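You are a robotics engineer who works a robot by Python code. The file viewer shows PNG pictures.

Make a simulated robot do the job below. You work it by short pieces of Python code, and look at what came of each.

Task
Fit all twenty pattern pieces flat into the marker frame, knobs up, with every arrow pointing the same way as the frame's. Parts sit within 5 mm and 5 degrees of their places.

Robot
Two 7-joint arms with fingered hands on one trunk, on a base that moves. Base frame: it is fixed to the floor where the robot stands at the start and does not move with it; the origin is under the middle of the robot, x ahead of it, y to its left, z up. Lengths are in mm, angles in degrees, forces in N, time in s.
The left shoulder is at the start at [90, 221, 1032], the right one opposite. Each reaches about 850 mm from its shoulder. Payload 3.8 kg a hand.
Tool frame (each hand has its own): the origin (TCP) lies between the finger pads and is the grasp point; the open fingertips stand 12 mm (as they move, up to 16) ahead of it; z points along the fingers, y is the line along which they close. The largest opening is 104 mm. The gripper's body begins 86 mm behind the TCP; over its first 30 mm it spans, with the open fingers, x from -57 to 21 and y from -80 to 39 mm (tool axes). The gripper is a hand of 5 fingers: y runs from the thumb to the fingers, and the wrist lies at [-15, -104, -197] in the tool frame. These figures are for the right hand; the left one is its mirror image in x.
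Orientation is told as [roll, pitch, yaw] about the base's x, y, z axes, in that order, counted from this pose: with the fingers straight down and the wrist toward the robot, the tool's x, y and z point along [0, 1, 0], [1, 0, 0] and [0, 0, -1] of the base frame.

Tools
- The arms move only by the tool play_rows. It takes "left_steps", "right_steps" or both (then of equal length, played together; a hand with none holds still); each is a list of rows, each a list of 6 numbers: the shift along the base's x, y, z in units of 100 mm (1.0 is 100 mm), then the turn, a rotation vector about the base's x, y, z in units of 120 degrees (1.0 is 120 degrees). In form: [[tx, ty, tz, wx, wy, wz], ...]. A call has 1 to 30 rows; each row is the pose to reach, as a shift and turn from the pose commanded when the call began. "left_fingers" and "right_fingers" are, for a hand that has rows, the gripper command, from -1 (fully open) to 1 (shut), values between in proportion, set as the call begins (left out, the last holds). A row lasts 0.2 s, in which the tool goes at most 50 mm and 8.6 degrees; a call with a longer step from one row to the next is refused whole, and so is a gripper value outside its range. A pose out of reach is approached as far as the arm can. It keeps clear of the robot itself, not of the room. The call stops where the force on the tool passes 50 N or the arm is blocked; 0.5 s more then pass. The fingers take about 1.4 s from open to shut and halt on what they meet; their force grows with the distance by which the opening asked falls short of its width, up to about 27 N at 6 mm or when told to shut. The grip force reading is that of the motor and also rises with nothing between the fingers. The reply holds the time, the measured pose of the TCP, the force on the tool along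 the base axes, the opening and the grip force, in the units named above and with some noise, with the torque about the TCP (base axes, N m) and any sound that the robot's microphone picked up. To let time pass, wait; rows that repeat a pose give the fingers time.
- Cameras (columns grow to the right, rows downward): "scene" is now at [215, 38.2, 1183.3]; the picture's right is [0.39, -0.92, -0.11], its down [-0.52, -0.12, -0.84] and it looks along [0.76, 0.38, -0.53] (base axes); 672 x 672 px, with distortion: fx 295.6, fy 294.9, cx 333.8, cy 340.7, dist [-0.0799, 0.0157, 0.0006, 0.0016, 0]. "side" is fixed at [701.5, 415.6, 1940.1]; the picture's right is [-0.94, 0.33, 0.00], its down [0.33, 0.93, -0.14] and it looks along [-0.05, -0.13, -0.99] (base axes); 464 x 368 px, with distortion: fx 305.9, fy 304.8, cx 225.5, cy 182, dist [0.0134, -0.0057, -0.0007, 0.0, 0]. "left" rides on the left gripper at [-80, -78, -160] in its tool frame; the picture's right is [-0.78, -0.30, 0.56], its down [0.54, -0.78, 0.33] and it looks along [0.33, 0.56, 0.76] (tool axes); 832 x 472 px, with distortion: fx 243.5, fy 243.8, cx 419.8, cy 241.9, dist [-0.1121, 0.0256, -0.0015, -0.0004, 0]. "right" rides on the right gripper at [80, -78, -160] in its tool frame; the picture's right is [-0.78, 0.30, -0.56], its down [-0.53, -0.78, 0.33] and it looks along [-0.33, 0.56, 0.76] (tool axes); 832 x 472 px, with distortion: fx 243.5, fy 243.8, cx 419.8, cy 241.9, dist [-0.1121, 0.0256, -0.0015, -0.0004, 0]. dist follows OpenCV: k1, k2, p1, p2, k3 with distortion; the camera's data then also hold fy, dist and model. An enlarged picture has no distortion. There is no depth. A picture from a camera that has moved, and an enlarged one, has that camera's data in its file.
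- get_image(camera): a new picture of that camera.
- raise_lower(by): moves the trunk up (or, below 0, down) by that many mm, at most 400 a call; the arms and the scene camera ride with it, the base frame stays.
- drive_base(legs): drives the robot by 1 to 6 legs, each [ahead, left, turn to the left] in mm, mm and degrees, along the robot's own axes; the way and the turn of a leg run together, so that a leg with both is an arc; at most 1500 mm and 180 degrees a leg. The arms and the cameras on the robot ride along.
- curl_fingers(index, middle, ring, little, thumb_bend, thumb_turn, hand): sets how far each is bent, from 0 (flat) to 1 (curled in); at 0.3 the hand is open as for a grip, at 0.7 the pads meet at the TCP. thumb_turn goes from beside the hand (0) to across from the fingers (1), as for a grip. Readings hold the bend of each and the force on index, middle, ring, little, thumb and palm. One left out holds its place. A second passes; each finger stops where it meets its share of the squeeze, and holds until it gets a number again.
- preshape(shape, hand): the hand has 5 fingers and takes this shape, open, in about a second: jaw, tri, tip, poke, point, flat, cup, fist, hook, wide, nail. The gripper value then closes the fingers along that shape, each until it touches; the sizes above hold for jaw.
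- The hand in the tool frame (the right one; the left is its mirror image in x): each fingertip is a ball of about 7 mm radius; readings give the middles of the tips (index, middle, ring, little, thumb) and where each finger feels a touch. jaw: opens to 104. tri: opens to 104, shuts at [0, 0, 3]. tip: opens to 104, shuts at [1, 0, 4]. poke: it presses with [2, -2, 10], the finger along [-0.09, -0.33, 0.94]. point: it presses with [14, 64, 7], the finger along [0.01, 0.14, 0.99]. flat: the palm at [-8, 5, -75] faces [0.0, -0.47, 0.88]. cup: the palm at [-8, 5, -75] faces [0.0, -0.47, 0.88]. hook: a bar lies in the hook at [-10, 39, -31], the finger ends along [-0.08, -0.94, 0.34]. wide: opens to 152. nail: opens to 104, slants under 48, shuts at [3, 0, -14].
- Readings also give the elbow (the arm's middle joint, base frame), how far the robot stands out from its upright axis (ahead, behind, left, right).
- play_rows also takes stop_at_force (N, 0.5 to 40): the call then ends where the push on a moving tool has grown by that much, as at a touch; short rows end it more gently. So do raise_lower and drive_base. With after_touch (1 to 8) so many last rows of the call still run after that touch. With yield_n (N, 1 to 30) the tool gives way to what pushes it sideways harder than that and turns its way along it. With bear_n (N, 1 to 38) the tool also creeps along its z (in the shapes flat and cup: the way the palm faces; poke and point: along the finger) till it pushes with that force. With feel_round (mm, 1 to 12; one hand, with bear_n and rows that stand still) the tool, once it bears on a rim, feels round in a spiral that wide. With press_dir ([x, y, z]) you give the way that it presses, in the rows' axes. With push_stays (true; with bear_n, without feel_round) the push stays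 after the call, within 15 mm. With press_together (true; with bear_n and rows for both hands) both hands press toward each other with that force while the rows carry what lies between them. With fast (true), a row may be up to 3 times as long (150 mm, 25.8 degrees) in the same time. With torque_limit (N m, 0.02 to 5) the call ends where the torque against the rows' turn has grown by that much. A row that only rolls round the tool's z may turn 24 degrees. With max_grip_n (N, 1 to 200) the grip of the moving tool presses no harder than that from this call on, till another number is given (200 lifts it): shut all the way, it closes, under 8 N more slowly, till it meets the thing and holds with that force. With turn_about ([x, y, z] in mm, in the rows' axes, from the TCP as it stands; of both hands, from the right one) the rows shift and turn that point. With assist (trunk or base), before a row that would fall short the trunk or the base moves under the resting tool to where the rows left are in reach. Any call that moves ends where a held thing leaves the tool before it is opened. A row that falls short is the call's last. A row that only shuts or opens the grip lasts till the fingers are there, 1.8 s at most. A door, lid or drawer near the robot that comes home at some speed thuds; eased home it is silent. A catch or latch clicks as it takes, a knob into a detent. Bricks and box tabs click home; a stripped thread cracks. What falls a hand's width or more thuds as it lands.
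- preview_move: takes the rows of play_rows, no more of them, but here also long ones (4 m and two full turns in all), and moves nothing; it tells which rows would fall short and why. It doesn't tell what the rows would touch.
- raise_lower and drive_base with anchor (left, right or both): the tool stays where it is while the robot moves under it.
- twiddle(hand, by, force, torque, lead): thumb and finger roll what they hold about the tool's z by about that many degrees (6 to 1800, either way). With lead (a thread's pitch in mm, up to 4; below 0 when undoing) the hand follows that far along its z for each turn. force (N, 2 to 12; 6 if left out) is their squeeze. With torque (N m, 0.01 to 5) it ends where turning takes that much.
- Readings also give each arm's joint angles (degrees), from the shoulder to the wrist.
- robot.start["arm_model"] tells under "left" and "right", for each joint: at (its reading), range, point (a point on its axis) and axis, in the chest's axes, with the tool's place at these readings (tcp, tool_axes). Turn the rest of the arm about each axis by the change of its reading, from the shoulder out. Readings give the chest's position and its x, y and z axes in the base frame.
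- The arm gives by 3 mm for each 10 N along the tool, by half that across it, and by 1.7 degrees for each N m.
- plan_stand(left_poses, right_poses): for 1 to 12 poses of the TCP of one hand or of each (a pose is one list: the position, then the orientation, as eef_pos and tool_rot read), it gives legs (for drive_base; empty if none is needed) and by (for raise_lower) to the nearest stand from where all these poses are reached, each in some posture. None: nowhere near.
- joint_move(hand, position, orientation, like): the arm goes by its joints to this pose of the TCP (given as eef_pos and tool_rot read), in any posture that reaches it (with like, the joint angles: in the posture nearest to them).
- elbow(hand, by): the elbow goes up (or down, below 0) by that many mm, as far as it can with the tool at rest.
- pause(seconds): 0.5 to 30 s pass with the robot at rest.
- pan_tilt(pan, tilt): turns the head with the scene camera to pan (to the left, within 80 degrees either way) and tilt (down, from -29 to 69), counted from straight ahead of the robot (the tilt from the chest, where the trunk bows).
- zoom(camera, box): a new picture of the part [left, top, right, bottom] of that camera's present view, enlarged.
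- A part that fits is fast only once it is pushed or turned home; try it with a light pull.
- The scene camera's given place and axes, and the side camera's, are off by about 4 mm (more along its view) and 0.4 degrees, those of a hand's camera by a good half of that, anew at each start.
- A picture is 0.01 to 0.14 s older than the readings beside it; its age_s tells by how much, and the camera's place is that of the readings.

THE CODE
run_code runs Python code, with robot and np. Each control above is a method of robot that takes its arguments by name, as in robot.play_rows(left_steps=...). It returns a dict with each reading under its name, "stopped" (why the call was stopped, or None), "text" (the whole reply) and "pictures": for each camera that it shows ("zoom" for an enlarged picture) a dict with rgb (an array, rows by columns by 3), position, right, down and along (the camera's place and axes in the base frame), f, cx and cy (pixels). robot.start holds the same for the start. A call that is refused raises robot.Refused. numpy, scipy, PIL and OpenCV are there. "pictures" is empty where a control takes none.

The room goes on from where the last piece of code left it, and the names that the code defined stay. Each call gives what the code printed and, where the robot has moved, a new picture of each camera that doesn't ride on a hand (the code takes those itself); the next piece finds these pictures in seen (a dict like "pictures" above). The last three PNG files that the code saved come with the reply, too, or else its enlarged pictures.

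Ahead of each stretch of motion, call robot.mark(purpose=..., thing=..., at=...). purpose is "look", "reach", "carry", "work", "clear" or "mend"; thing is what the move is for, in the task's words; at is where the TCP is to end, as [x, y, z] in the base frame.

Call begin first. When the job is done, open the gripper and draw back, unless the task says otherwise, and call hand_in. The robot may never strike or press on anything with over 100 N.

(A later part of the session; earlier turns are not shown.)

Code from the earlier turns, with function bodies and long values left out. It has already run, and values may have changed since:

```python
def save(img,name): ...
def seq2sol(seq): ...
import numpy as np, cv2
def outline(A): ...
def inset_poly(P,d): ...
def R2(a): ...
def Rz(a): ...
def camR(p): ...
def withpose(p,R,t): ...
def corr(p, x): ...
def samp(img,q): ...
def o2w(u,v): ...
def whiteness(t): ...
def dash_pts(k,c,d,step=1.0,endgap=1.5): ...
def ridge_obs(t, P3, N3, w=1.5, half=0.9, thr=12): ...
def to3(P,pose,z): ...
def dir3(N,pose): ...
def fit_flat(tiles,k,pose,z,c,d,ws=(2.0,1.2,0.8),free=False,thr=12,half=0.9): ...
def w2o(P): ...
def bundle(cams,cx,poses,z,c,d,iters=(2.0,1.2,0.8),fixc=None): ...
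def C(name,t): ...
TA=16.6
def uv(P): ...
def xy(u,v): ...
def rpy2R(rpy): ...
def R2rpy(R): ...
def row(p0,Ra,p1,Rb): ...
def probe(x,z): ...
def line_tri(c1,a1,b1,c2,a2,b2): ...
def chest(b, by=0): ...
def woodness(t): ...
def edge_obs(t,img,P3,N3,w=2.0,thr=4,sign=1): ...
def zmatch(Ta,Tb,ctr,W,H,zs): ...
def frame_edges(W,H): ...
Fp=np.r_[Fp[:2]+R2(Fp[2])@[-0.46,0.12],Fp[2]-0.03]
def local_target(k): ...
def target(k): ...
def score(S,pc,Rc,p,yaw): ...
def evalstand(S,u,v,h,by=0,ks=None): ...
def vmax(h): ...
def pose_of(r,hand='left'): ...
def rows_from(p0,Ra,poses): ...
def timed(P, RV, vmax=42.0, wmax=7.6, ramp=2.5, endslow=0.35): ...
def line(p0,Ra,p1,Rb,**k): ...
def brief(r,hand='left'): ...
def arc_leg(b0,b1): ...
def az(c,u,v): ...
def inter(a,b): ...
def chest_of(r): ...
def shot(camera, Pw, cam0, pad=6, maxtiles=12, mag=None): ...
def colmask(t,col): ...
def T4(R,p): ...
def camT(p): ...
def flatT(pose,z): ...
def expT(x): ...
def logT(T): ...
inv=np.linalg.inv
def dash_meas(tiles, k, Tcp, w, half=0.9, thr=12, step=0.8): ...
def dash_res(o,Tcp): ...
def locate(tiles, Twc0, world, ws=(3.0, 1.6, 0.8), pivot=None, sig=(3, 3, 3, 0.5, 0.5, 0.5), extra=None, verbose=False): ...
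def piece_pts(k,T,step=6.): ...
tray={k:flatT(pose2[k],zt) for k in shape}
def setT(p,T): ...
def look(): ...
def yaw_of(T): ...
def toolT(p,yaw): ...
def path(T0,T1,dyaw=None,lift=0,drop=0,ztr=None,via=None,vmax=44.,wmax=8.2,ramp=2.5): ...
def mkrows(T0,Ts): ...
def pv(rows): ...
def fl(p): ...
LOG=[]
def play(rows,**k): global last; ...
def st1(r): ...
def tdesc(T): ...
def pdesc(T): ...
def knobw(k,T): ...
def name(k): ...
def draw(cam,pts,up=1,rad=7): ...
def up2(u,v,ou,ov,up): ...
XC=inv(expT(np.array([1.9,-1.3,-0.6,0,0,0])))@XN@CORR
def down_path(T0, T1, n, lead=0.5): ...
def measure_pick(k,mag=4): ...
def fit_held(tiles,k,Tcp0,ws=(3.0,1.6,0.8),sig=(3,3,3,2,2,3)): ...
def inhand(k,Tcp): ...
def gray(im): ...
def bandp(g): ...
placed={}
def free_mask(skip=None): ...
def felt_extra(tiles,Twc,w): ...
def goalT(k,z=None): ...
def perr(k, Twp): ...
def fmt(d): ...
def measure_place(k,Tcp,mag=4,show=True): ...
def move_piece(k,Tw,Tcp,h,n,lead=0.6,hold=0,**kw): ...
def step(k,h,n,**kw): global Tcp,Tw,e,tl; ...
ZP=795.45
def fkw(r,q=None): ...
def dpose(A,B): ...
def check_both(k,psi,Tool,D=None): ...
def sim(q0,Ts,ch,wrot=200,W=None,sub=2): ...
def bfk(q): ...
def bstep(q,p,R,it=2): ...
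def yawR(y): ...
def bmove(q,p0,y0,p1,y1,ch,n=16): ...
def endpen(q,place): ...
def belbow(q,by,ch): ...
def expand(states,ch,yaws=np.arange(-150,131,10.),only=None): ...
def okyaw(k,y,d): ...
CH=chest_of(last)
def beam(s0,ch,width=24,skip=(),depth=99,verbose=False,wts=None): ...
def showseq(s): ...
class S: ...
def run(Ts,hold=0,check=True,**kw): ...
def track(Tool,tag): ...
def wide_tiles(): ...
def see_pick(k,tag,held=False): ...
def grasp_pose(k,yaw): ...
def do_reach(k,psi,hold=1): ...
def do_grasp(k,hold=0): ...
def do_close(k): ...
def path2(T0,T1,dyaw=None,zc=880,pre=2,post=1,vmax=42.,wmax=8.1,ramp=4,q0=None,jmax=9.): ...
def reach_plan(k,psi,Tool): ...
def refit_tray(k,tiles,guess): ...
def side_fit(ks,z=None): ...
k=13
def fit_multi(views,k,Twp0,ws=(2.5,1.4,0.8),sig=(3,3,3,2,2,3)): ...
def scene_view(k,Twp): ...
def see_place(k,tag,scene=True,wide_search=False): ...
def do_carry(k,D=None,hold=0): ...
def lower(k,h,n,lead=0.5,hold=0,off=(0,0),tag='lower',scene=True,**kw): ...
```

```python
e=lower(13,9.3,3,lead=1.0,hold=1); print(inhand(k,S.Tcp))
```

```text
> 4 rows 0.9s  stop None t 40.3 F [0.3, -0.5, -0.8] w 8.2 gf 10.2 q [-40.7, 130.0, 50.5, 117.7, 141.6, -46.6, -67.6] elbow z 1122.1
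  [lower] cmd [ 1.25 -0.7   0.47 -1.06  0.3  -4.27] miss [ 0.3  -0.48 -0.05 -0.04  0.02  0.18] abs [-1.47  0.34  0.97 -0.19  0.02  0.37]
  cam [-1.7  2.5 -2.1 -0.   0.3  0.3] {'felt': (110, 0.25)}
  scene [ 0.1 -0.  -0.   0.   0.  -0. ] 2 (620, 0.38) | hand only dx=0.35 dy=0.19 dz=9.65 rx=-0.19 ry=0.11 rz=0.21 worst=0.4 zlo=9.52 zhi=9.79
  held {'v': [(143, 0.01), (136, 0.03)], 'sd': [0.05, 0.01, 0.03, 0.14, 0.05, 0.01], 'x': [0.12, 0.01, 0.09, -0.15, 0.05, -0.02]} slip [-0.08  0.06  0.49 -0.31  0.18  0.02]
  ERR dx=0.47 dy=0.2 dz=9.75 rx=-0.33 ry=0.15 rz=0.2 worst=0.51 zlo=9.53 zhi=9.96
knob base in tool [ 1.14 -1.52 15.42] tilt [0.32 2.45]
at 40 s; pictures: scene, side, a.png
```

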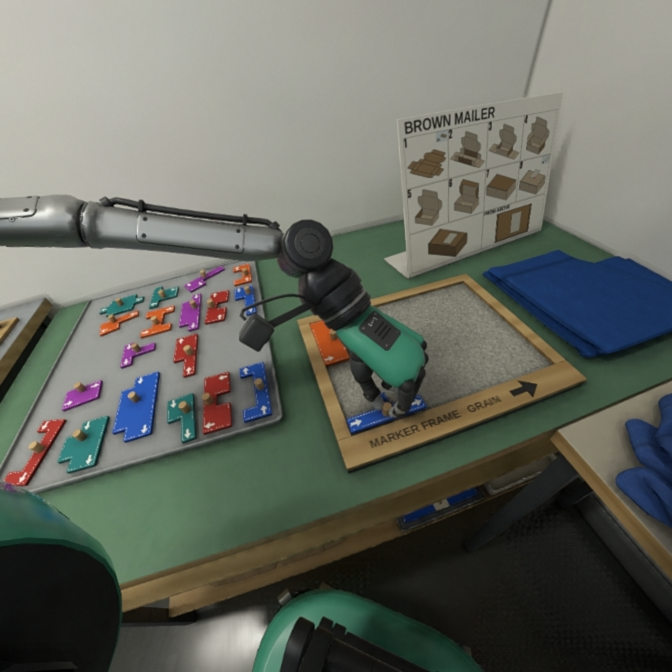

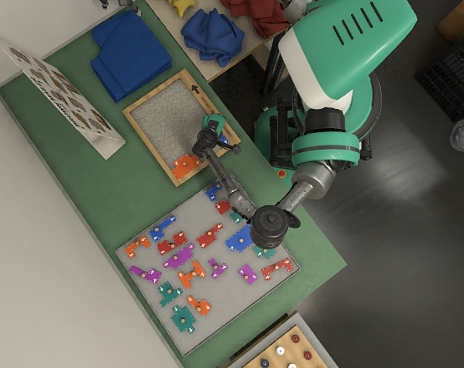

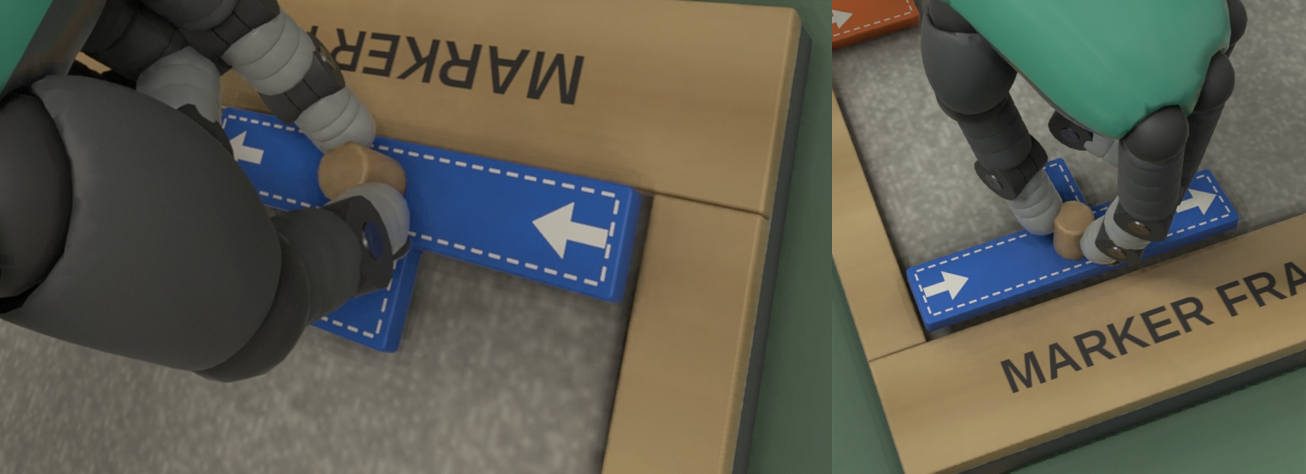

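```python
e=lower(13,0.2,4,lead=0.3,hold=1,tag='insert',stop_at_force=4); print(inhand(k,S.Tcp))
```

```text
> 5 rows 1.2s  stop None t 41.5 F [0.7, 0.6, 2.1] w 8.6 gf 10.2 q [-41.9, 130.2, 50.0, 117.6, 140.9, -45.6, -68.2] elbow z 1121.8
  [insert] cmd [-0.43  0.41 -9.56 -0.05 -0.36 -0.2 ] miss [ 1.    0.04 -0.02  0.06  0.21 -0.07] abs [-0.46  0.38  0.96 -0.14  0.24  0.31]
  cam [-0.4  0.8 -1.4 -0.1  0.1  0.1] {'felt': (86, 0.24)}
  scene [-0.1  0.   0.1 -0.  -0.   0. ] 2 (647, 0.4) | hand only dx=0.57 dy=1.18 dz=0.29 rx=-0.05 ry=0.01 rz=-1.97 worst=3.08 zlo=0.26 zhi=0.3
  held {'v': [(139, 0.02), (135, 0.02)], 'sd': [0.02, 0.01, 0.03, 0.1, 0.04, 0.01], 'x': [0.26, -0.02, -0.37, 0.07, -0.11, -0.01]} slip [ 0.61  0.23 -0.26  0.2  -0.22 -1.92]
  ERR dx=0.83 dy=1.14 dz=-0.09 rx=0.02 ry=-0.1 rz=-1.99 worst=3.07 zlo=-0.19 zhi=0.02
knob base in tool [ 1.75 -1.34 15.7 ] tilt [0.02 2.47]
at 42 s; pictures: scene, side, a.png
```

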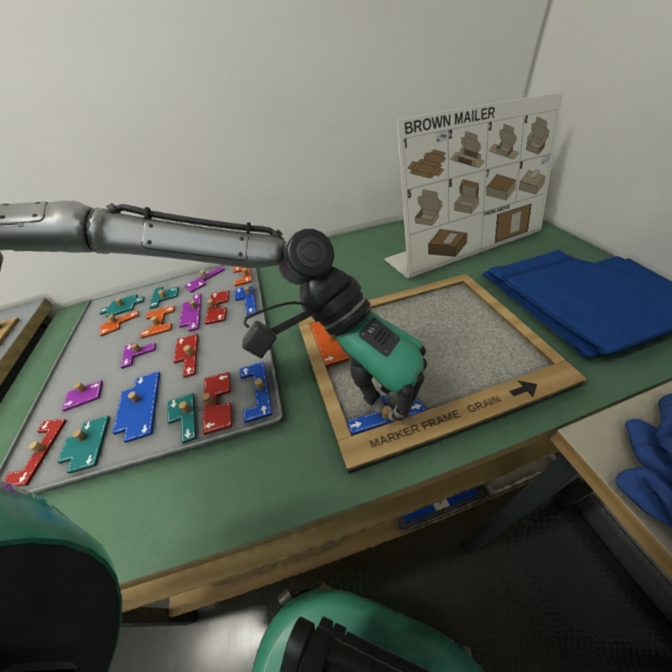

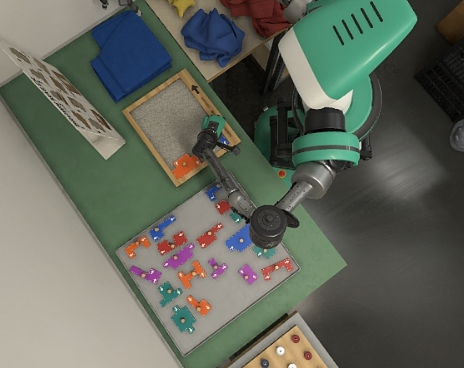

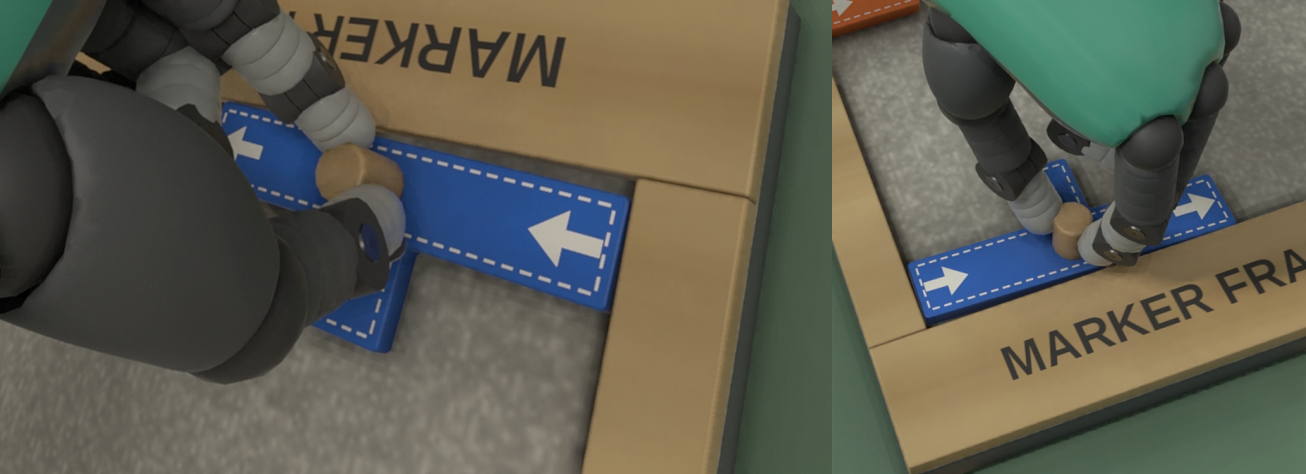

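```python
e=lower(13,0.6,2,lead=1.0,hold=1,off=(0,-0.3),tag='nudge'); print(inhand(k,S.Tcp))
```

```text
> 3 rows 0.9s  stop None t 42.4 F [0.5, 1.0, -0.5] w 8.6 gf 10.2 q [-41.0, 129.9, 49.3, 118.7, 140.3, -44.2, -66.0] elbow z 1122.6
  [nudge] cmd [-1.62  0.29  0.69  0.1   0.04  1.99] miss [-0.38 -0.41 -0.37 -0.06  0.02 -0.38] abs [-0.84 -0.03  0.59 -0.21  0.25 -0.07]
  cam [-1.   0.8 -1.7 -0.1  0.2 -0. ] {'felt': (84, 0.21)}
  scene [ 0.   0.  -0.1 -0.   0.  -0. ] 2 (652, 0.41) | hand only dx=0.08 dy=-0.58 dz=0.5 rx=0.7 ry=0.04 rz=-0.15 worst=0.73 zlo=0.33 zhi=0.92
  held {'v': [(137, 0.02), (132, 0.03)], 'sd': [0.02, 0.01, 0.03, 0.11, 0.04, 0.01], 'x': [0.26, -0.03, -0.35, 0.05, -0.08, -0.02]} slip [ 0.03  0.18 -0.08  0.78  0.02  0.21]
  ERR dx=0.34 dy=-0.61 dz=0.15 rx=0.75 ry=-0.03 rz=-0.17 worst=0.77 zlo=-0.03 zhi=0.59
knob base in tool [ 1.89 -1.46 15.77] tilt [-0.47  3.08]
at 42 s; pictures: scene, side, a.png
```

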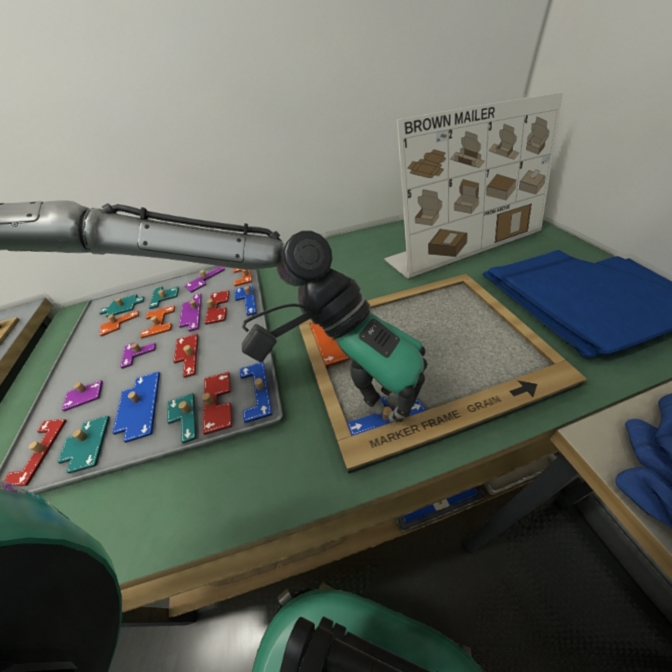

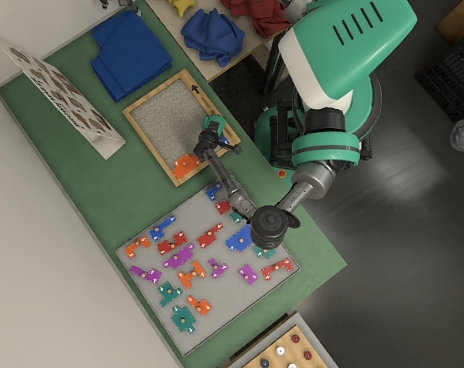

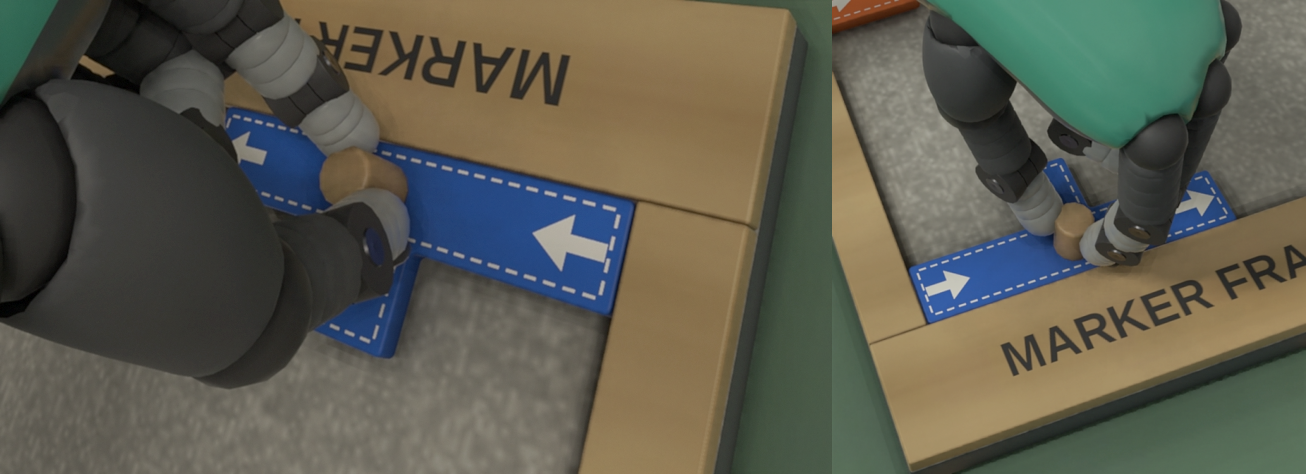

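```python
def do_release(k,width=0.52):
    robot.mark(purpose='clear',thing=name(k),at=fl(S.Tool[:3,3]+[0,0,40]))
    run([S.Tool],check=False,left_fingers=width); e=see_place(k,'release'); placed[k]=flatT(pdesc(S.Twp)[[0,1,5]],ZP); return e
do_release(13)
Ts=[T4(S.Tool[:3,:3],S.Tool[:3,3]+[0,0,h]) for h in (7,22,38,48)]
run(Ts,check=False); S.Tool=Ts[-1]
r=robot.preshape(shape='tri',hand='left'); last=r; print(r['left_fingertips'],r['left_bend'],r['left_gripper_width'])
```

```text
> 1 rows 1.6s  stop None t 44.0 F [0.2, 0.2, 0.6] w 28.3 gf 0.0 q [-41.0, 129.9, 49.3, 118.7, 140.3, -44.2, -66.1] elbow z 1122.6
  [release] cmd [0. 0. 0. 0. 0. 0.] miss [ 0.25 -0.17  0.4  -0.03 -0.01  0.1 ] abs [-0.59 -0.2   0.99 -0.24  0.23  0.03]
  cam [-0.7  0.7 -1.3 -0.1  0.2  0.1] {'felt': (76, 0.21)}
  scene [-0.  -0.1 -0.   0.  -0.   0. ] 2 (647, 0.38) | hand only dx=0.32 dy=-0.26 dz=0.3 rx=-0.19 ry=-0.04 rz=-0.49 worst=0.73 zlo=0.19 zhi=0.38
  held {'v': [(136, 0.02), (139, 0.02)], 'sd': [0.02, 0.01, 0.03, 0.12, 0.05, 0.01], 'x': [0.28, -0.03, -0.44, 0.23, -0.11, -0.01]} slip [ 0.01  0.12 -0.69 -0.72 -0.08 -0.43]
  ERR dx=0.59 dy=-0.29 dz=-0.14 rx=0.04 ry=-0.15 rz=-0.5 worst=0.88 zlo=-0.29 zhi=0.02
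> 4 rows 1.2s  stop None t 45.2 F [0.3, -0.8, 0.7] w 28.3 gf 0.1 q [-36.0, 128.5, 52.1, 119.0, 142.7, -49.4, -63.0] elbow z 1135.1
[[-7.6, 58.6, 2.8], [8.3, 52.1, 4.6], [26.1, -7.1, -55.5], [37.1, -8.5, -62.8], [0.3, -58.8, 1.9]] [0.31, 0.35, 0.95, 0.96, 0.33, 0.98] 94.6
at 46 s; pictures: scene, side, a.png
```

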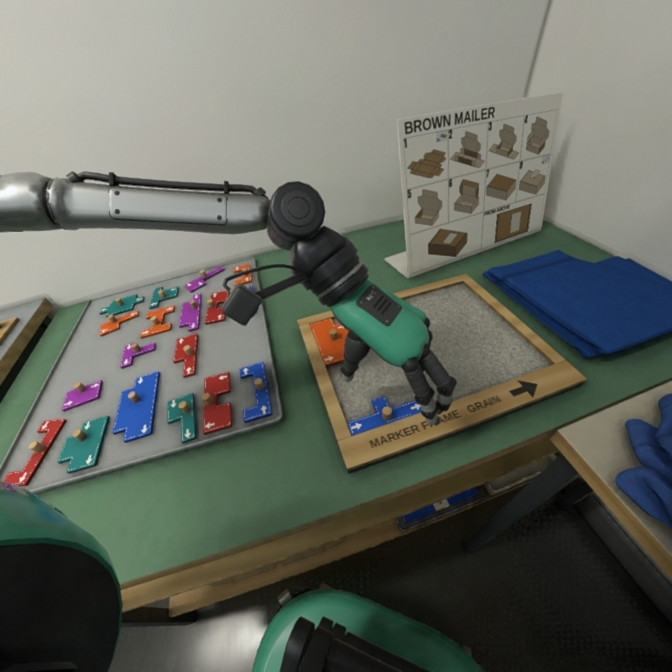

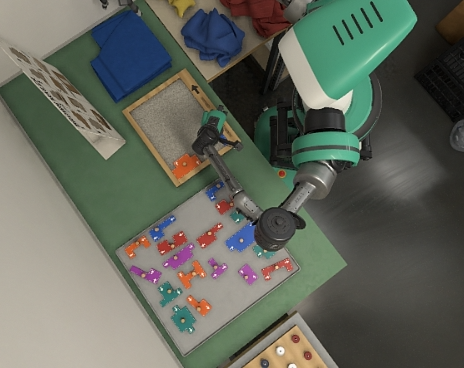

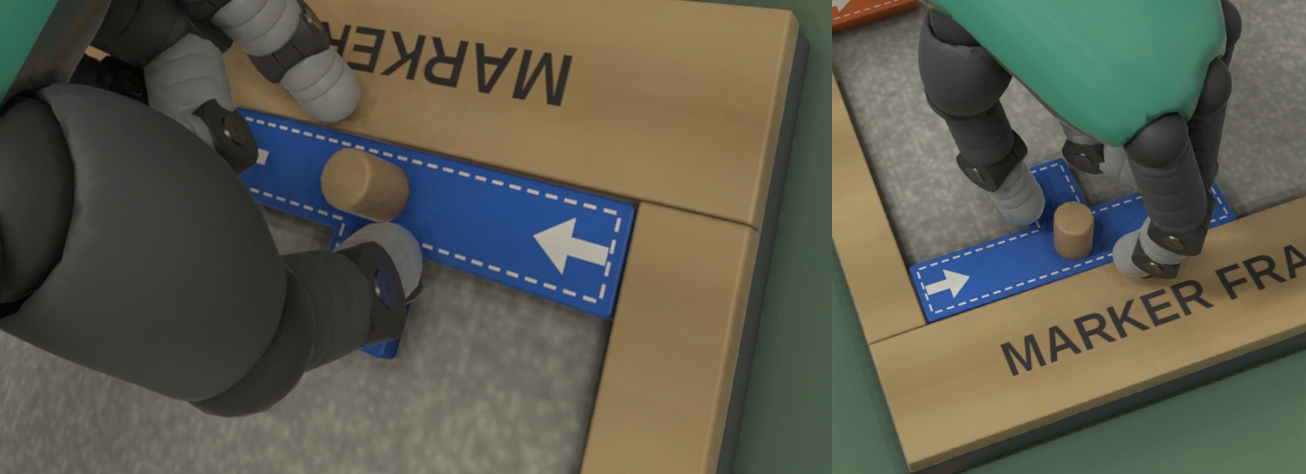

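```python
src=open('lib10.py').read().replace("p=p+np.array([0,0,1.])*(50*min(1,4*s,4*(1-s)))","p=p.copy(); p[:,2]+=(885-p[:,2])*min(1,8*s,8*(1-s))")
open('lib10.py','w').write(src); exec(src)
def state():
    return dict(q=np.array(last['left_joint angles']),p=S.Tool[:3,3].copy(),y=(yaw_of(S.Tool)-TA+230)%360-230,left=frozenset(tray),c=0,seq=[])
print(sorted(tray)); B=beam(state(),CH,width=30); showseq(B[0])
ex=expand([state()],CH)
for x in sorted(ex,key=lambda x:x['c'])[:14]: print(x['k'],x['psi'],'c %.1f'%x['c'],x['q1'].round(0),x['q'].round(0),np.round(x['ez']))
```

```text
[1, 2, 3, 4, 5, 6, 7, 8, 9, 11, 12, 14, 15, 16, 17, 18, 19, 20]
total 99.2
18 psi -140 D   86 c   4.9 pen   2.3 [ -22.   69.   44.  115.  114. -100.  -87.] [-33. 140.  37. 111.  75. -33.  60.] [ 950. 1165.]
 6 psi   10 D    1 c   7.5 pen   4.7 [  8.  65.  25.  97.  41. -79.  43.] [  95.   -3.  -76.   56.   36. -104.   99.] [917. 983.]
 4 psi   10 D  -89 c   1.7 pen   0.1 [ 91.  49. -67.  55.  46. -71.  55.] [ 87.  38. -67.  89.  71. -63.   5.] [987. 959.]
19 psi   80 D -179 c  28.9 pen  24.3 [ 146.   71. -138.  131.   87. -112.  171.] [105.   3. -94.  32. 116. -57. -40.] [1085. 1023.]
 9 psi  -30 D  -89 c   1.9 pen   0.0 [ 125.   70. -118.   84.   81.  -45.   27.] [ 114.   47. -104.   92.  122.  -54.  -49.] [1056. 1053.]
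 3 psi  -10 D   62 c  11.9 pen   9.0 [ 113.   54. -116.   36.  102.  -45.   10.] [ 131.   29. -119.  116.   96. -103.  169.] [1041. 1131.]
 8 psi   60 D  -83 c   1.8 pen   0.5 [ 132.   56. -133.   78.   75.  -88.  117.] [ 122.   17. -118.   74.   73.  -61.   80.] [1090. 1094.]
20 psi   50 D  -89 c   2.1 pen   0.3 [ 141.   56. -132.  132.   81. -103.  156.] [ 126.    5. -113.   94.   69.  -67.   95.] [1116. 1117.]
 2 psi   50 D -179 c   3.4 pen   0.0 [ 125.   59. -132.   51.   76.  -69.   85.] [108.   7. -99.  47. 129. -64. -61.] [1066. 1033.]
15 psi -140 D   89 c   3.6 pen   0.0 [ 119.  105. -104.   97.  122. -100. -107.] [ 115.   34. -104.  111.   58.  -65.   74.] [1014. 1065.]
 1 psi   10 D -181 c   3.0 pen   0.0 [ 114.   75. -110.   43.   89.  -47.   19.] [ 115.   40. -106.   90.  134.  -79.  -93.] [1035. 1060.]
11 psi  -90 D   86 c   3.2 pen   0.0 [ 128.   99. -112.   74.  124.  -80.  -80.] [ 116.   26. -105.   98.   61.  -89.  109.] [1015. 1069.]
 5 psi   40 D -192 c   2.9 pen   0.0 [ 123.   88. -113.   72.   58.  -69.   70.] [ 116.   39. -106.   98.  131.  -62.  -69.] [1032. 1065.]
12 psi -120 D  -89 c   1.8 pen   0.0 [ 123.   90. -112.   86.  128.  -84.  -90.] [ 112.   10. -104.   66.  133.  -98. -117.] [1029. 1054.]
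16 psi -150 D  103 c   9.5 pen   5.3 [  90.  119.  -87.   91.  121. -106. -139.] [ 77.  55. -63. 126.  47. -81.  57.] [1066.  949.]
14 psi -120 D   -6 c   3.7 pen   0.0 [  79.  103.  -77.   69.  133.  -97. -118.] [ 93.  15. -73.  70.  96. -68. -40.] [1055.  971.]
17 psi -150 D   91 c   3.7 pen   0.0 [  77.  117.  -78.  101.  129.  -97. -131.] [ 85.  32. -67.  97.  50. -73.  39.] [1091.  945.]
 7 psi  -90 D   91 c   3.6 pen   0.1 [ 80.  64. -47.  44. 105. -87. -78.] [  84.   37.  -66.   98.   36. -102.   86.] [985. 948.]
9 -20.0 c 3.0 [-27. 130.  12.  86.  96. -28.  47.] [-48. 136.  53.  97. 133. -39. -43.] [1154. 1112.]
9 -30.0 c 3.3 [-28. 125.  17.  84. 105. -27.  25.] [-51. 138.  56.  92. 139. -46. -57.] [1137. 1104.]
9 -10.0 c 3.4 [-26. 135.  10.  87.  91. -31.  64.] [-45. 136.  49. 102. 124. -33. -27.] [1166. 1124.]
9 -40.0 c 4.6 [-32. 121.  23.  81. 115. -29.   3.] [-53. 140.  57.  87. 144. -53. -70.] [1119. 1099.]
18 -140.0 c 4.9 [ -22.   69.   44.  115.  114. -100.  -87.] [-33. 140.  37. 111.  75. -33.  60.] [ 950. 1165.]
18 -130.0 c 4.9 [-21.  63.  46. 117. 111. -99. -78.] [-36. 139.  41. 112.  69. -41.  74.] [ 929. 1158.]
9 0.0 c 5.2 [-27. 140.   9.  87.  89. -35.  78.] [-39. 138.  43. 106. 115. -27.  -7.] [1174. 1143.]
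18 -120.0 c 6.3 [-20.  58.  48. 119. 107. -97. -70.] [-37. 141.  43. 112.  67. -49.  86.] [ 910. 1157.]
18 -150.0 c 6.6 [ -24.   74.   43.  113.  116. -101.  -95.] [-30. 141.  32. 109.  89. -23.  41.] [ 971. 1176.]
9 -50.0 c 7.8 [-36. 119.  30.  76. 126. -34. -19.] [-55. 143.  58.  81. 147. -61. -80.] [1104. 1096.]
18 -110.0 c 9.4 [-20.  53.  50. 122. 103. -95. -62.] [-38. 144.  44. 111.  68. -56.  96.] [ 894. 1159.]
9 10.0 c 12.2 [-29. 144.   8.  86.  92. -39.  87.] [-33. 143.  36. 109. 103. -21.  18.] [1179. 1171.]
12 -40.0 c 12.9 [-14.  54.  45. 120.  66. -75.   1.] [-52. 147.  61. 103. 131. -40. -45.] [ 889. 1112.]
9 -60.0 c 13.4 [-42. 119.  36.  71. 136. -39. -37.] [-57. 147.  58.  75. 149. -68. -90.] [1093. 1092.]
at 46 s; pictures: none, as the robot has not moved
```

```python
def do_reach(k,psi,hold=0,**kw):
    T1,Ts=reach_plan(k,psi,S.Tool)
    robot.mark(purpose='reach',thing=name(k),at=fl(grasp_pose(k,TA+psi)[:3,3]))
    if len(Ts)+hold>30:
        ok,t=pv(mkrows(S.Tool,Ts[1::2]+Ts[-1:])); assert ok,t
        m=max(len(Ts)+hold-30,3); run(Ts[:m],check=False,**kw); S.Tool=Ts[m-1]; Ts=Ts[m:]
    run(Ts,hold=hold,**kw); see_pick(k,'reach')
KOFF=np.array([-0.5,-0.8]); GZ=13.6
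k=18
do_reach(18,-140,left_fingers=0.48); print(last['left_fingertips'])
z=robot.zoom(camera='left',box=[330,220,490,340])['pictures']['zoom']
save(draw(setT(z,S.Tool@XC),[(S.Tool@np.r_[last['left_fingertips'][i],1])[:3] for i in (0,1,4)]),'b.png')
o,T=side_fit([10,13])
```

```text
> 14 rows 3.6s  stop None t 49.7 F [0.1, -0.9, -1.0] w 28.2 gf 0.0 q [-21.4, 69.9, 47.9, 115.3, 116.8, -102.3, -83.3] elbow z 954.6
  [reach] cmd [ 35.88 308.43 -28.98   2.17  -1.34  -0.02] miss [ 0.19  0.86 -0.48 -0.08 -0.13  0.16] abs [-0.4   0.66  0.51 -0.32  0.11  0.19]
  knob in tool [-0.3   0.03 41.52] [ 0.7  3.6 -0.8 -0.1 -0.   0.1] (161, 0.01)
[[-9.3, 21.3, 4.4], [8.9, 20.4, 3.3], [24.6, -7.6, -56.5], [36.0, -8.0, -61.2], [0.2, -21.1, 2.5]]
  side 10 dx=0.11 dy=0.31 dz=0.0 rx=0.0 ry=0.0 rz=0.12 worst=0.38 zlo=0.0 zhi=0.0 n 457 mad 0.05
  side 13 dx=0.6 dy=-0.39 dz=0.0 rx=0.0 ry=0.0 rz=-0.46 worst=0.87 zlo=0.0 zhi=0.0 n 212 mad 0.02
at 50 s; pictures: scene, side, b.png
```

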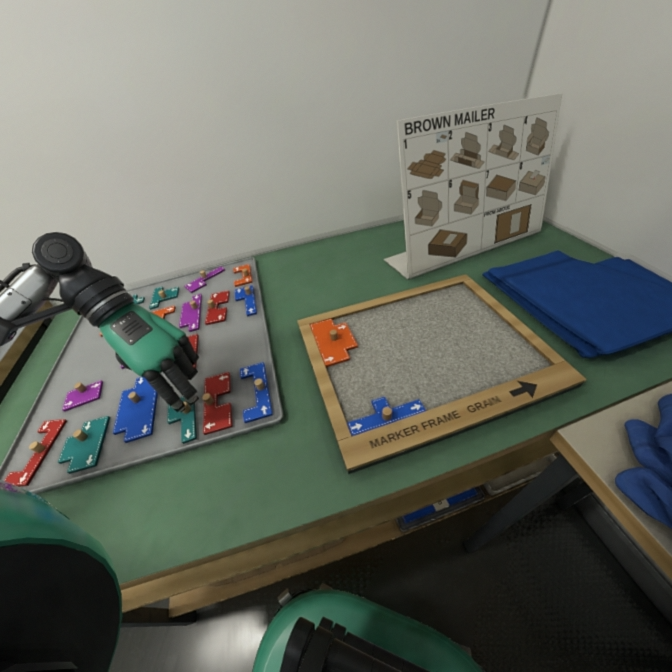

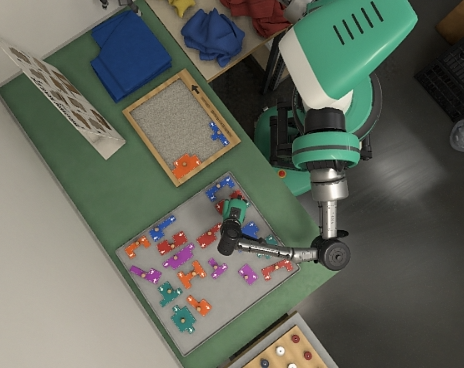

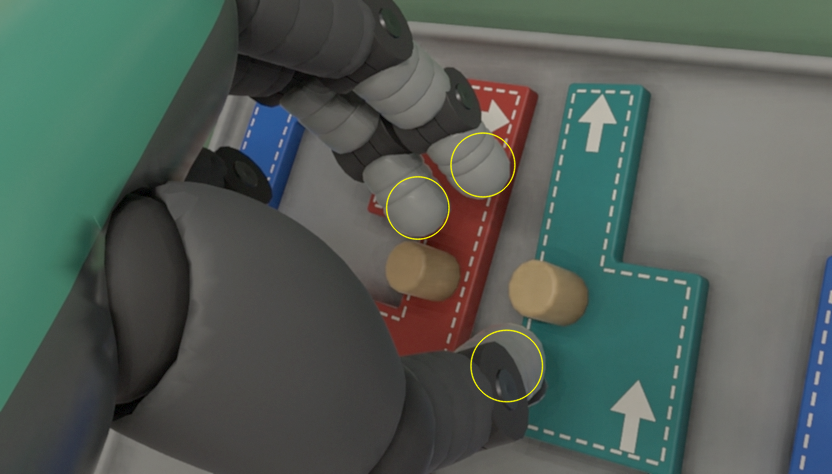

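```python
for j in o: placed[j]=o[j][0]
KOFF=np.array([-0.3,0.3]); GZ=13.3
do_grasp(18); print(last['left_fingertips'],last.get('left_touch'))
```

```text
> 3 rows 0.9s  stop None t 50.6 F [-0.3, 0.6, -0.5] w 28.2 gf 0.1 q [-22.4, 68.9, 44.5, 114.9, 114.0, -99.6, -86.2] elbow z 949.8
  [down] cmd [  0.24   0.17 -28.22   0.08   0.13   0.  ] miss [ 0.26  0.18 -0.01  0.02 -0.1  -0.  ] abs [-0.14  0.84  0.5  -0.3   0.    0.18]
  knob in tool [-0.44  0.61 13.29] [ 2.1  3.4 -0.9  0.   0.1  0. ] (136, 0.01)
> 1 rows 1.5s  stop None t 52.1 F [0.5, 0.5, 0.9] w 6.7 gf 9.8 q [-22.4, 68.9, 44.6, 114.9, 114.0, -99.6, -86.1] elbow z 949.8
   [2.5, 1.7, 0.0, 0.0, 4.1, 0.1]
  held {'n': 135, 'mad': 0.006, 'sd': [0.02, 0.05, 0.09, 0.13, 0.1, 0.04], 'x': [-0.58, 0.54, -0.29, -0.14, -0.11, 0.82]} knob base in tool [ 0.31  0.46 13.58] tilt [ 0.25 -0.08]
[[-9.1, 9.1, 5.0], [8.9, 8.9, 4.1], [24.6, -7.6, -56.5], [36.3, -8.2, -63.3], [-0.1, -11.2, 2.8]] [[-5.3, 5.0, 3.6], [4.7, 5.4, 3.6], None, None, [-0.2, -5.9, 3.1]]
at 52 s; pictures: scene, side, a.png
```

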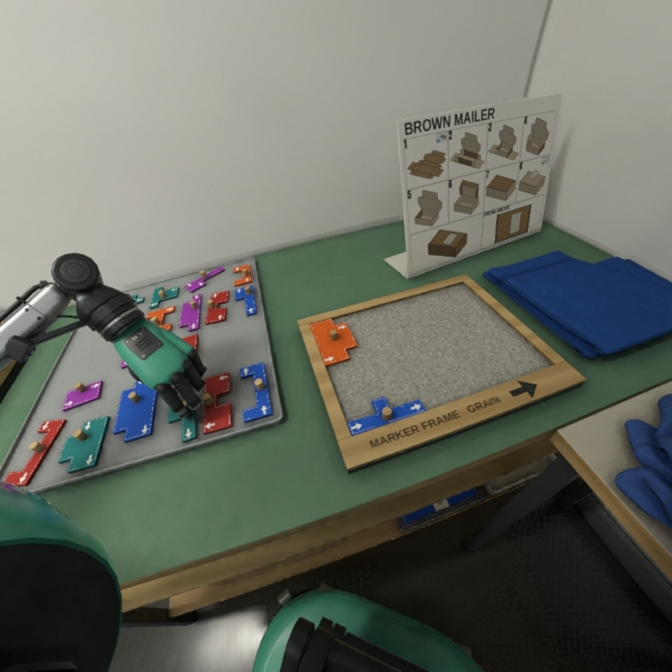

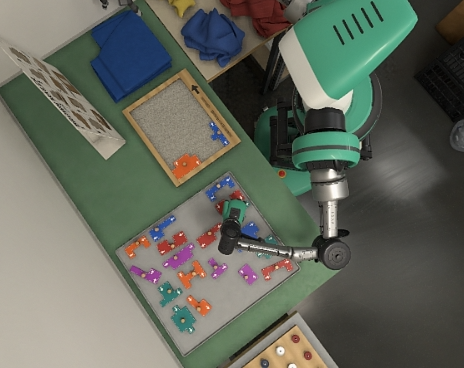

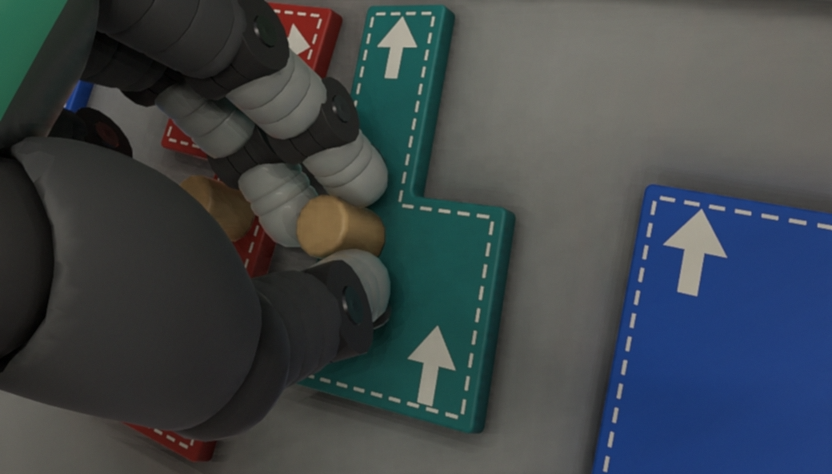

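```python
e=do_carry(18); print(inhand(k,S.Tcp),last['left_finger forces'])
assert e['worst']<4 and e['zlo']>22
e=lower(18,9,4); print(inhand(k,S.Tcp))
```

```text
> 21 rows 4.8s  stop None t 56.9 F [0.6, -0.2, -1.0] w 5.9 gf 9.9 q [-34.5, 134.9, 44.4, 110.5, 80.6, -39.7, 51.9] elbow z 1155.8
  [carry] cmd [ 147.16 -301.18   37.9     0.04   -0.19   85.  ] miss [-0.19 -2.21 -0.26 -0.09  0.38 -0.04] abs [-0.33 -1.38  0.23 -0.12  0.08  0.14]
  cam [-2.   0.6 -0.9  0.   0.2  0. ] {10: (333, 0.11), 13: (87, 0.1), 'felt': (864, 0.44)}
  scene [-0.4  0.1  3.5 -0.  -0.2  0. ] 3 (925, 0.53) | hand only dx=2.87 dy=-0.14 dz=31.34 rx=-1.68 ry=3.43 rz=-4.12 worst=4.13 zlo=27.71 zhi=34.29
  held {'v': [(134, 0.03), (160, 0.06)], 'sd': [0.01, 0.03, 0.03, 0.04, 0.04, 0.03], 'x': [0.07, 0.15, -0.22, 0.21, 0.02, -0.02]} slip [ 0.87  0.91  0.38 -0.95  3.49 -4.04]
  ERR dx=2.93 dy=-0.0 dz=31.11 rx=-1.47 ry=3.45 rz=-4.14 worst=4.01 zlo=27.51 zhi=33.95
knob base in tool [ 0.55  1.69 13.19] tilt [-1.1   3.28] [6.6, 5.3, 0.1, 0.0, 7.9, 0.1]
Traceback (most recent call last):
  File "code66", line 3, in <module>
    assert e['worst']<4 and e['zlo']>22
           ^^^^^^^^^^^^^^^^^^^^^^^^^^^^
AssertionError
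at 57 s; pictures: scene, side, a.png
```

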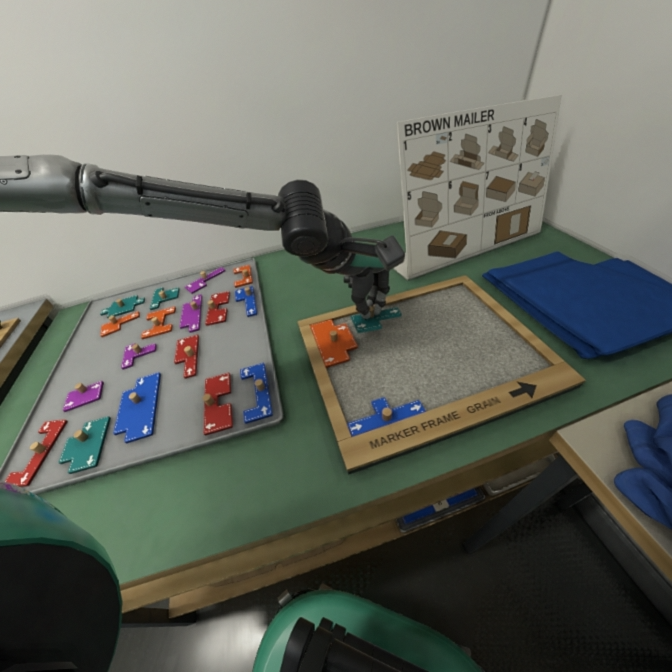

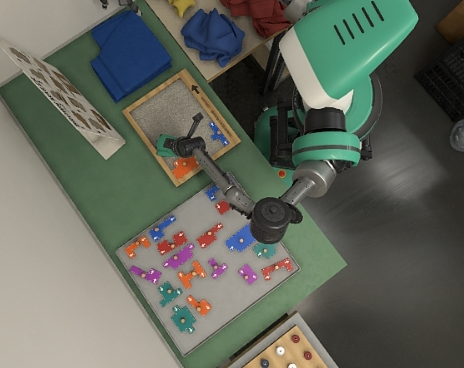

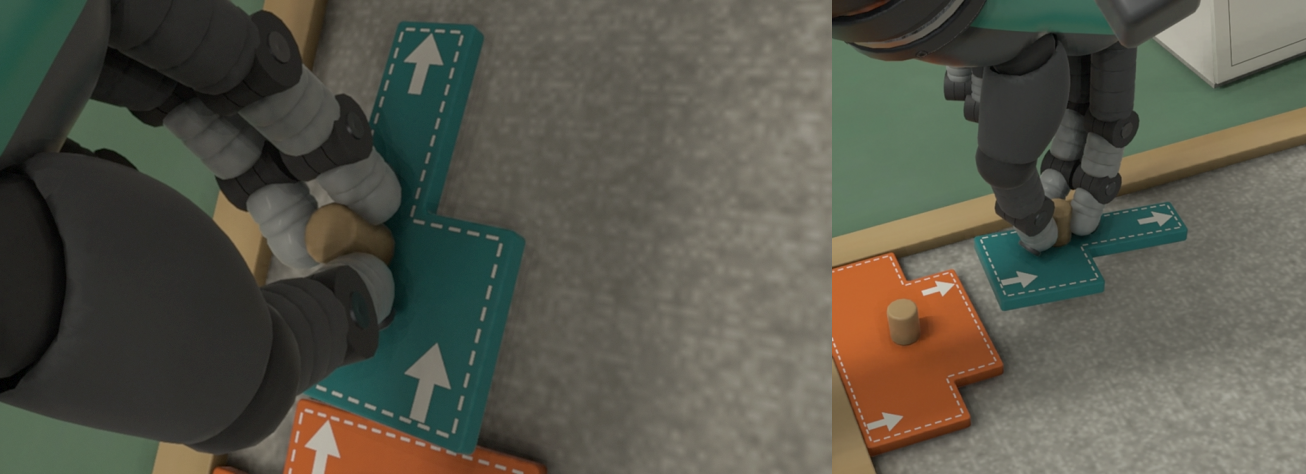

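```python
e=lower(18,9.5,5,lead=0.6); print(inhand(k,S.Tcp))
```

```text
> 5 rows 1.3s  stop None t 58.2 F [-0.5, 0.4, 0.2] w 4.6 gf 9.5 q [-36.3, 133.2, 42.6, 114.5, 65.9, -38.2, 67.2] elbow z 1146.2
  [lower] cmd [ -1.42   3.36 -21.73  -2.97  -2.29   4.09] miss [-0.63  0.03 -0.34 -0.01 -0.01 -0.21] abs [-0.95 -1.35 -0.1  -0.14  0.07 -0.08]
  cam [-1.  -0.8 -0.5  0.1  0.   0.2] {10: (223, 0.13), 13: (26, 0.14), 'felt': (792, 0.42)}
  scene [ 0.1 -0.  -0.3 -0.   0.  -0. ] 3 (900, 0.49) | hand only dx=-0.2 dy=-0.58 dz=9.13 rx=-0.36 ry=-2.48 rz=-6.95 worst=7.34 zlo=7.63 zhi=11.59
  held {'v': [(140, 0.05), (157, 0.08)], 'sd': [0.02, 0.04, 0.05, 0.06, 0.07, 0.05], 'x': [0.09, 0.6, -0.96, 0.33, -0.12, -0.06]} slip [ 0.2   0.59 -0.99 -0.19 -2.58 -6.8 ]
  ERR dx=0.01 dy=-0.0 dz=8.18 rx=-0.03 ry=-2.6 rz=-7.02 worst=6.83 zlo=6.67 zhi=10.69
knob base in tool [ 0.9   2.17 14.2 ] tilt [0.79 1.51]
at 58 s; pictures: scene, side, a.png
```

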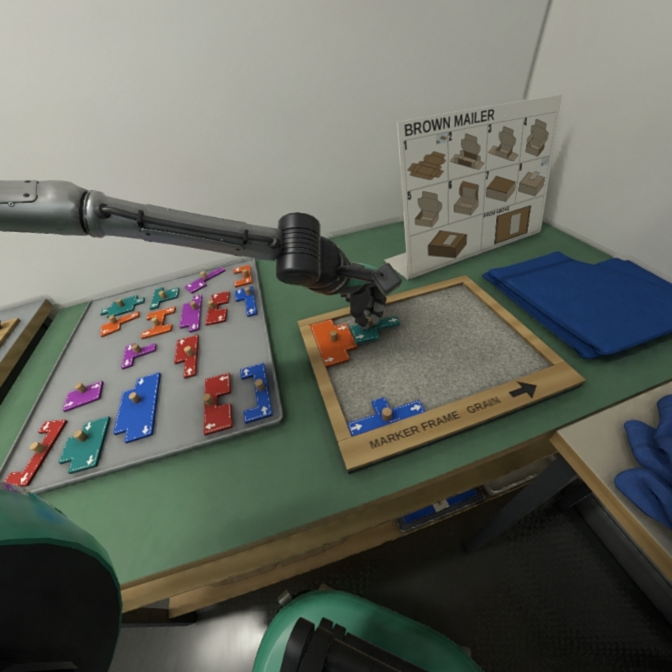

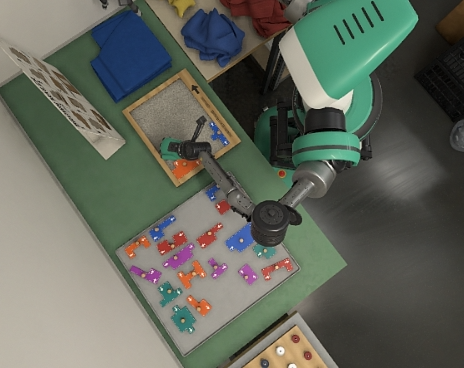

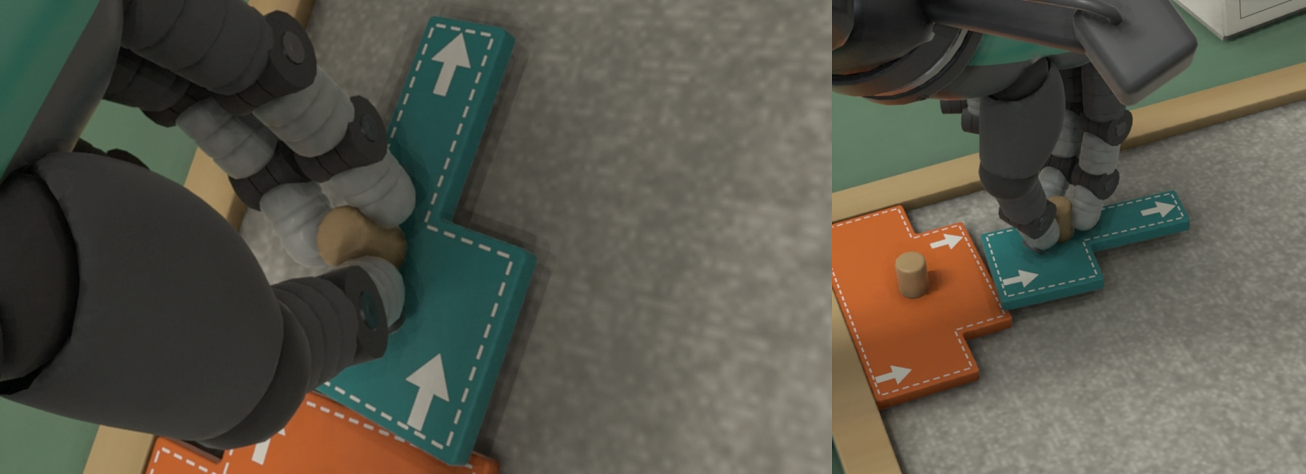

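```python
print(last['left_fingertips'],last['left_finger forces'],last.get('left_touch'))
def lower(k,h,n,lead=0.5,hold=0,off=(0,0),tag='lower',scene=True,wide=True,**kw):
    G=goalT(k,ZP+h); G[:2,3]+=R2(Fp[2])@np.array(off,float); T1=G@inv(XC@S.Tcp)
    run(down_path(S.Tool,T1,n,lead),hold=hold,check=False,**kw); return see_place(k,tag,scene=scene,wide_search=wide)
e=lower(18,10,3,lead=1.0,hold=1,max_grip_n=5); print(inhand(k,S.Tcp)); print(last['left_fingertips'],last['left_finger forces'],last.get('left_touch'))
```

```text
[[-8.8, 8.1, 3.8], [8.1, 8.0, 3.7], [25.6, -3.6, -65.9], [37.3, -5.2, -71.4], [1.5, -9.8, 2.7]] [6.1, 4.4, 0.1, 0.1, 7.4, 0.1] [[-5.0, 5.6, 4.2], [5.3, 5.4, 3.5], None, None, [1.7, -4.6, 4.0]]
> 4 rows 1.2s  stop None t 59.4 F [0.1, -0.1, 0.6] w 5.9 gf 4.8 q [-37.2, 136.5, 45.2, 114.0, 66.0, -46.5, 74.0] elbow z 1151.5
  [lower] cmd [ 0.06 -0.96  1.88  2.54  0.56  7.02] miss [-0.06 -0.44  0.46  0.32 -0.24  0.1 ] abs [-1.01 -1.78  0.35  0.17 -0.19  0.02]
  cam [-1.3 -0.6 -1.3 -0.1  0.1  0.1] {10: (204, 0.14), 'felt': (742, 0.44)}
  scene [-0.1  0.  -0.4  0.   0.   0. ] 3 (902, 0.51) | hand only dx=0.23 dy=-1.25 dz=11.59 rx=0.34 ry=-1.16 rz=0.81 worst=1.71 zlo=10.73 zhi=12.77
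  held {'v': [(137, 0.02), (156, 0.03)], 'sd': [0.01, 0.03, 0.03, 0.05, 0.04, 0.03], 'x': [0.01, 0.05, -0.07, 0.09, 0.08, 0.04]} slip [-0.11 -1.09  1.06  0.11 -1.31  0.76]
  ERR dx=0.24 dy=-1.2 dz=11.52 rx=0.43 ry=-1.07 rz=0.84 worst=1.69 zlo=10.65 zhi=12.64
knob base in tool [ 0.24  1.34 13.11] tilt [1.65 0.52]
[[-8.8, 8.1, 3.8], [8.4, 8.8, 3.0], [25.4, -3.4, -65.3], [36.3, -6.3, -70.4], [0.5, -11.5, 3.3]] [5.9, 5.1, 0.0, 0.0, 3.6, 0.0] [[-4.8, 5.7, 3.5], [3.9, 4.5, 5.4], None, None, [1.4, -5.5, 3.2]]
at 59 s; pictures: scene, side, a.png
```

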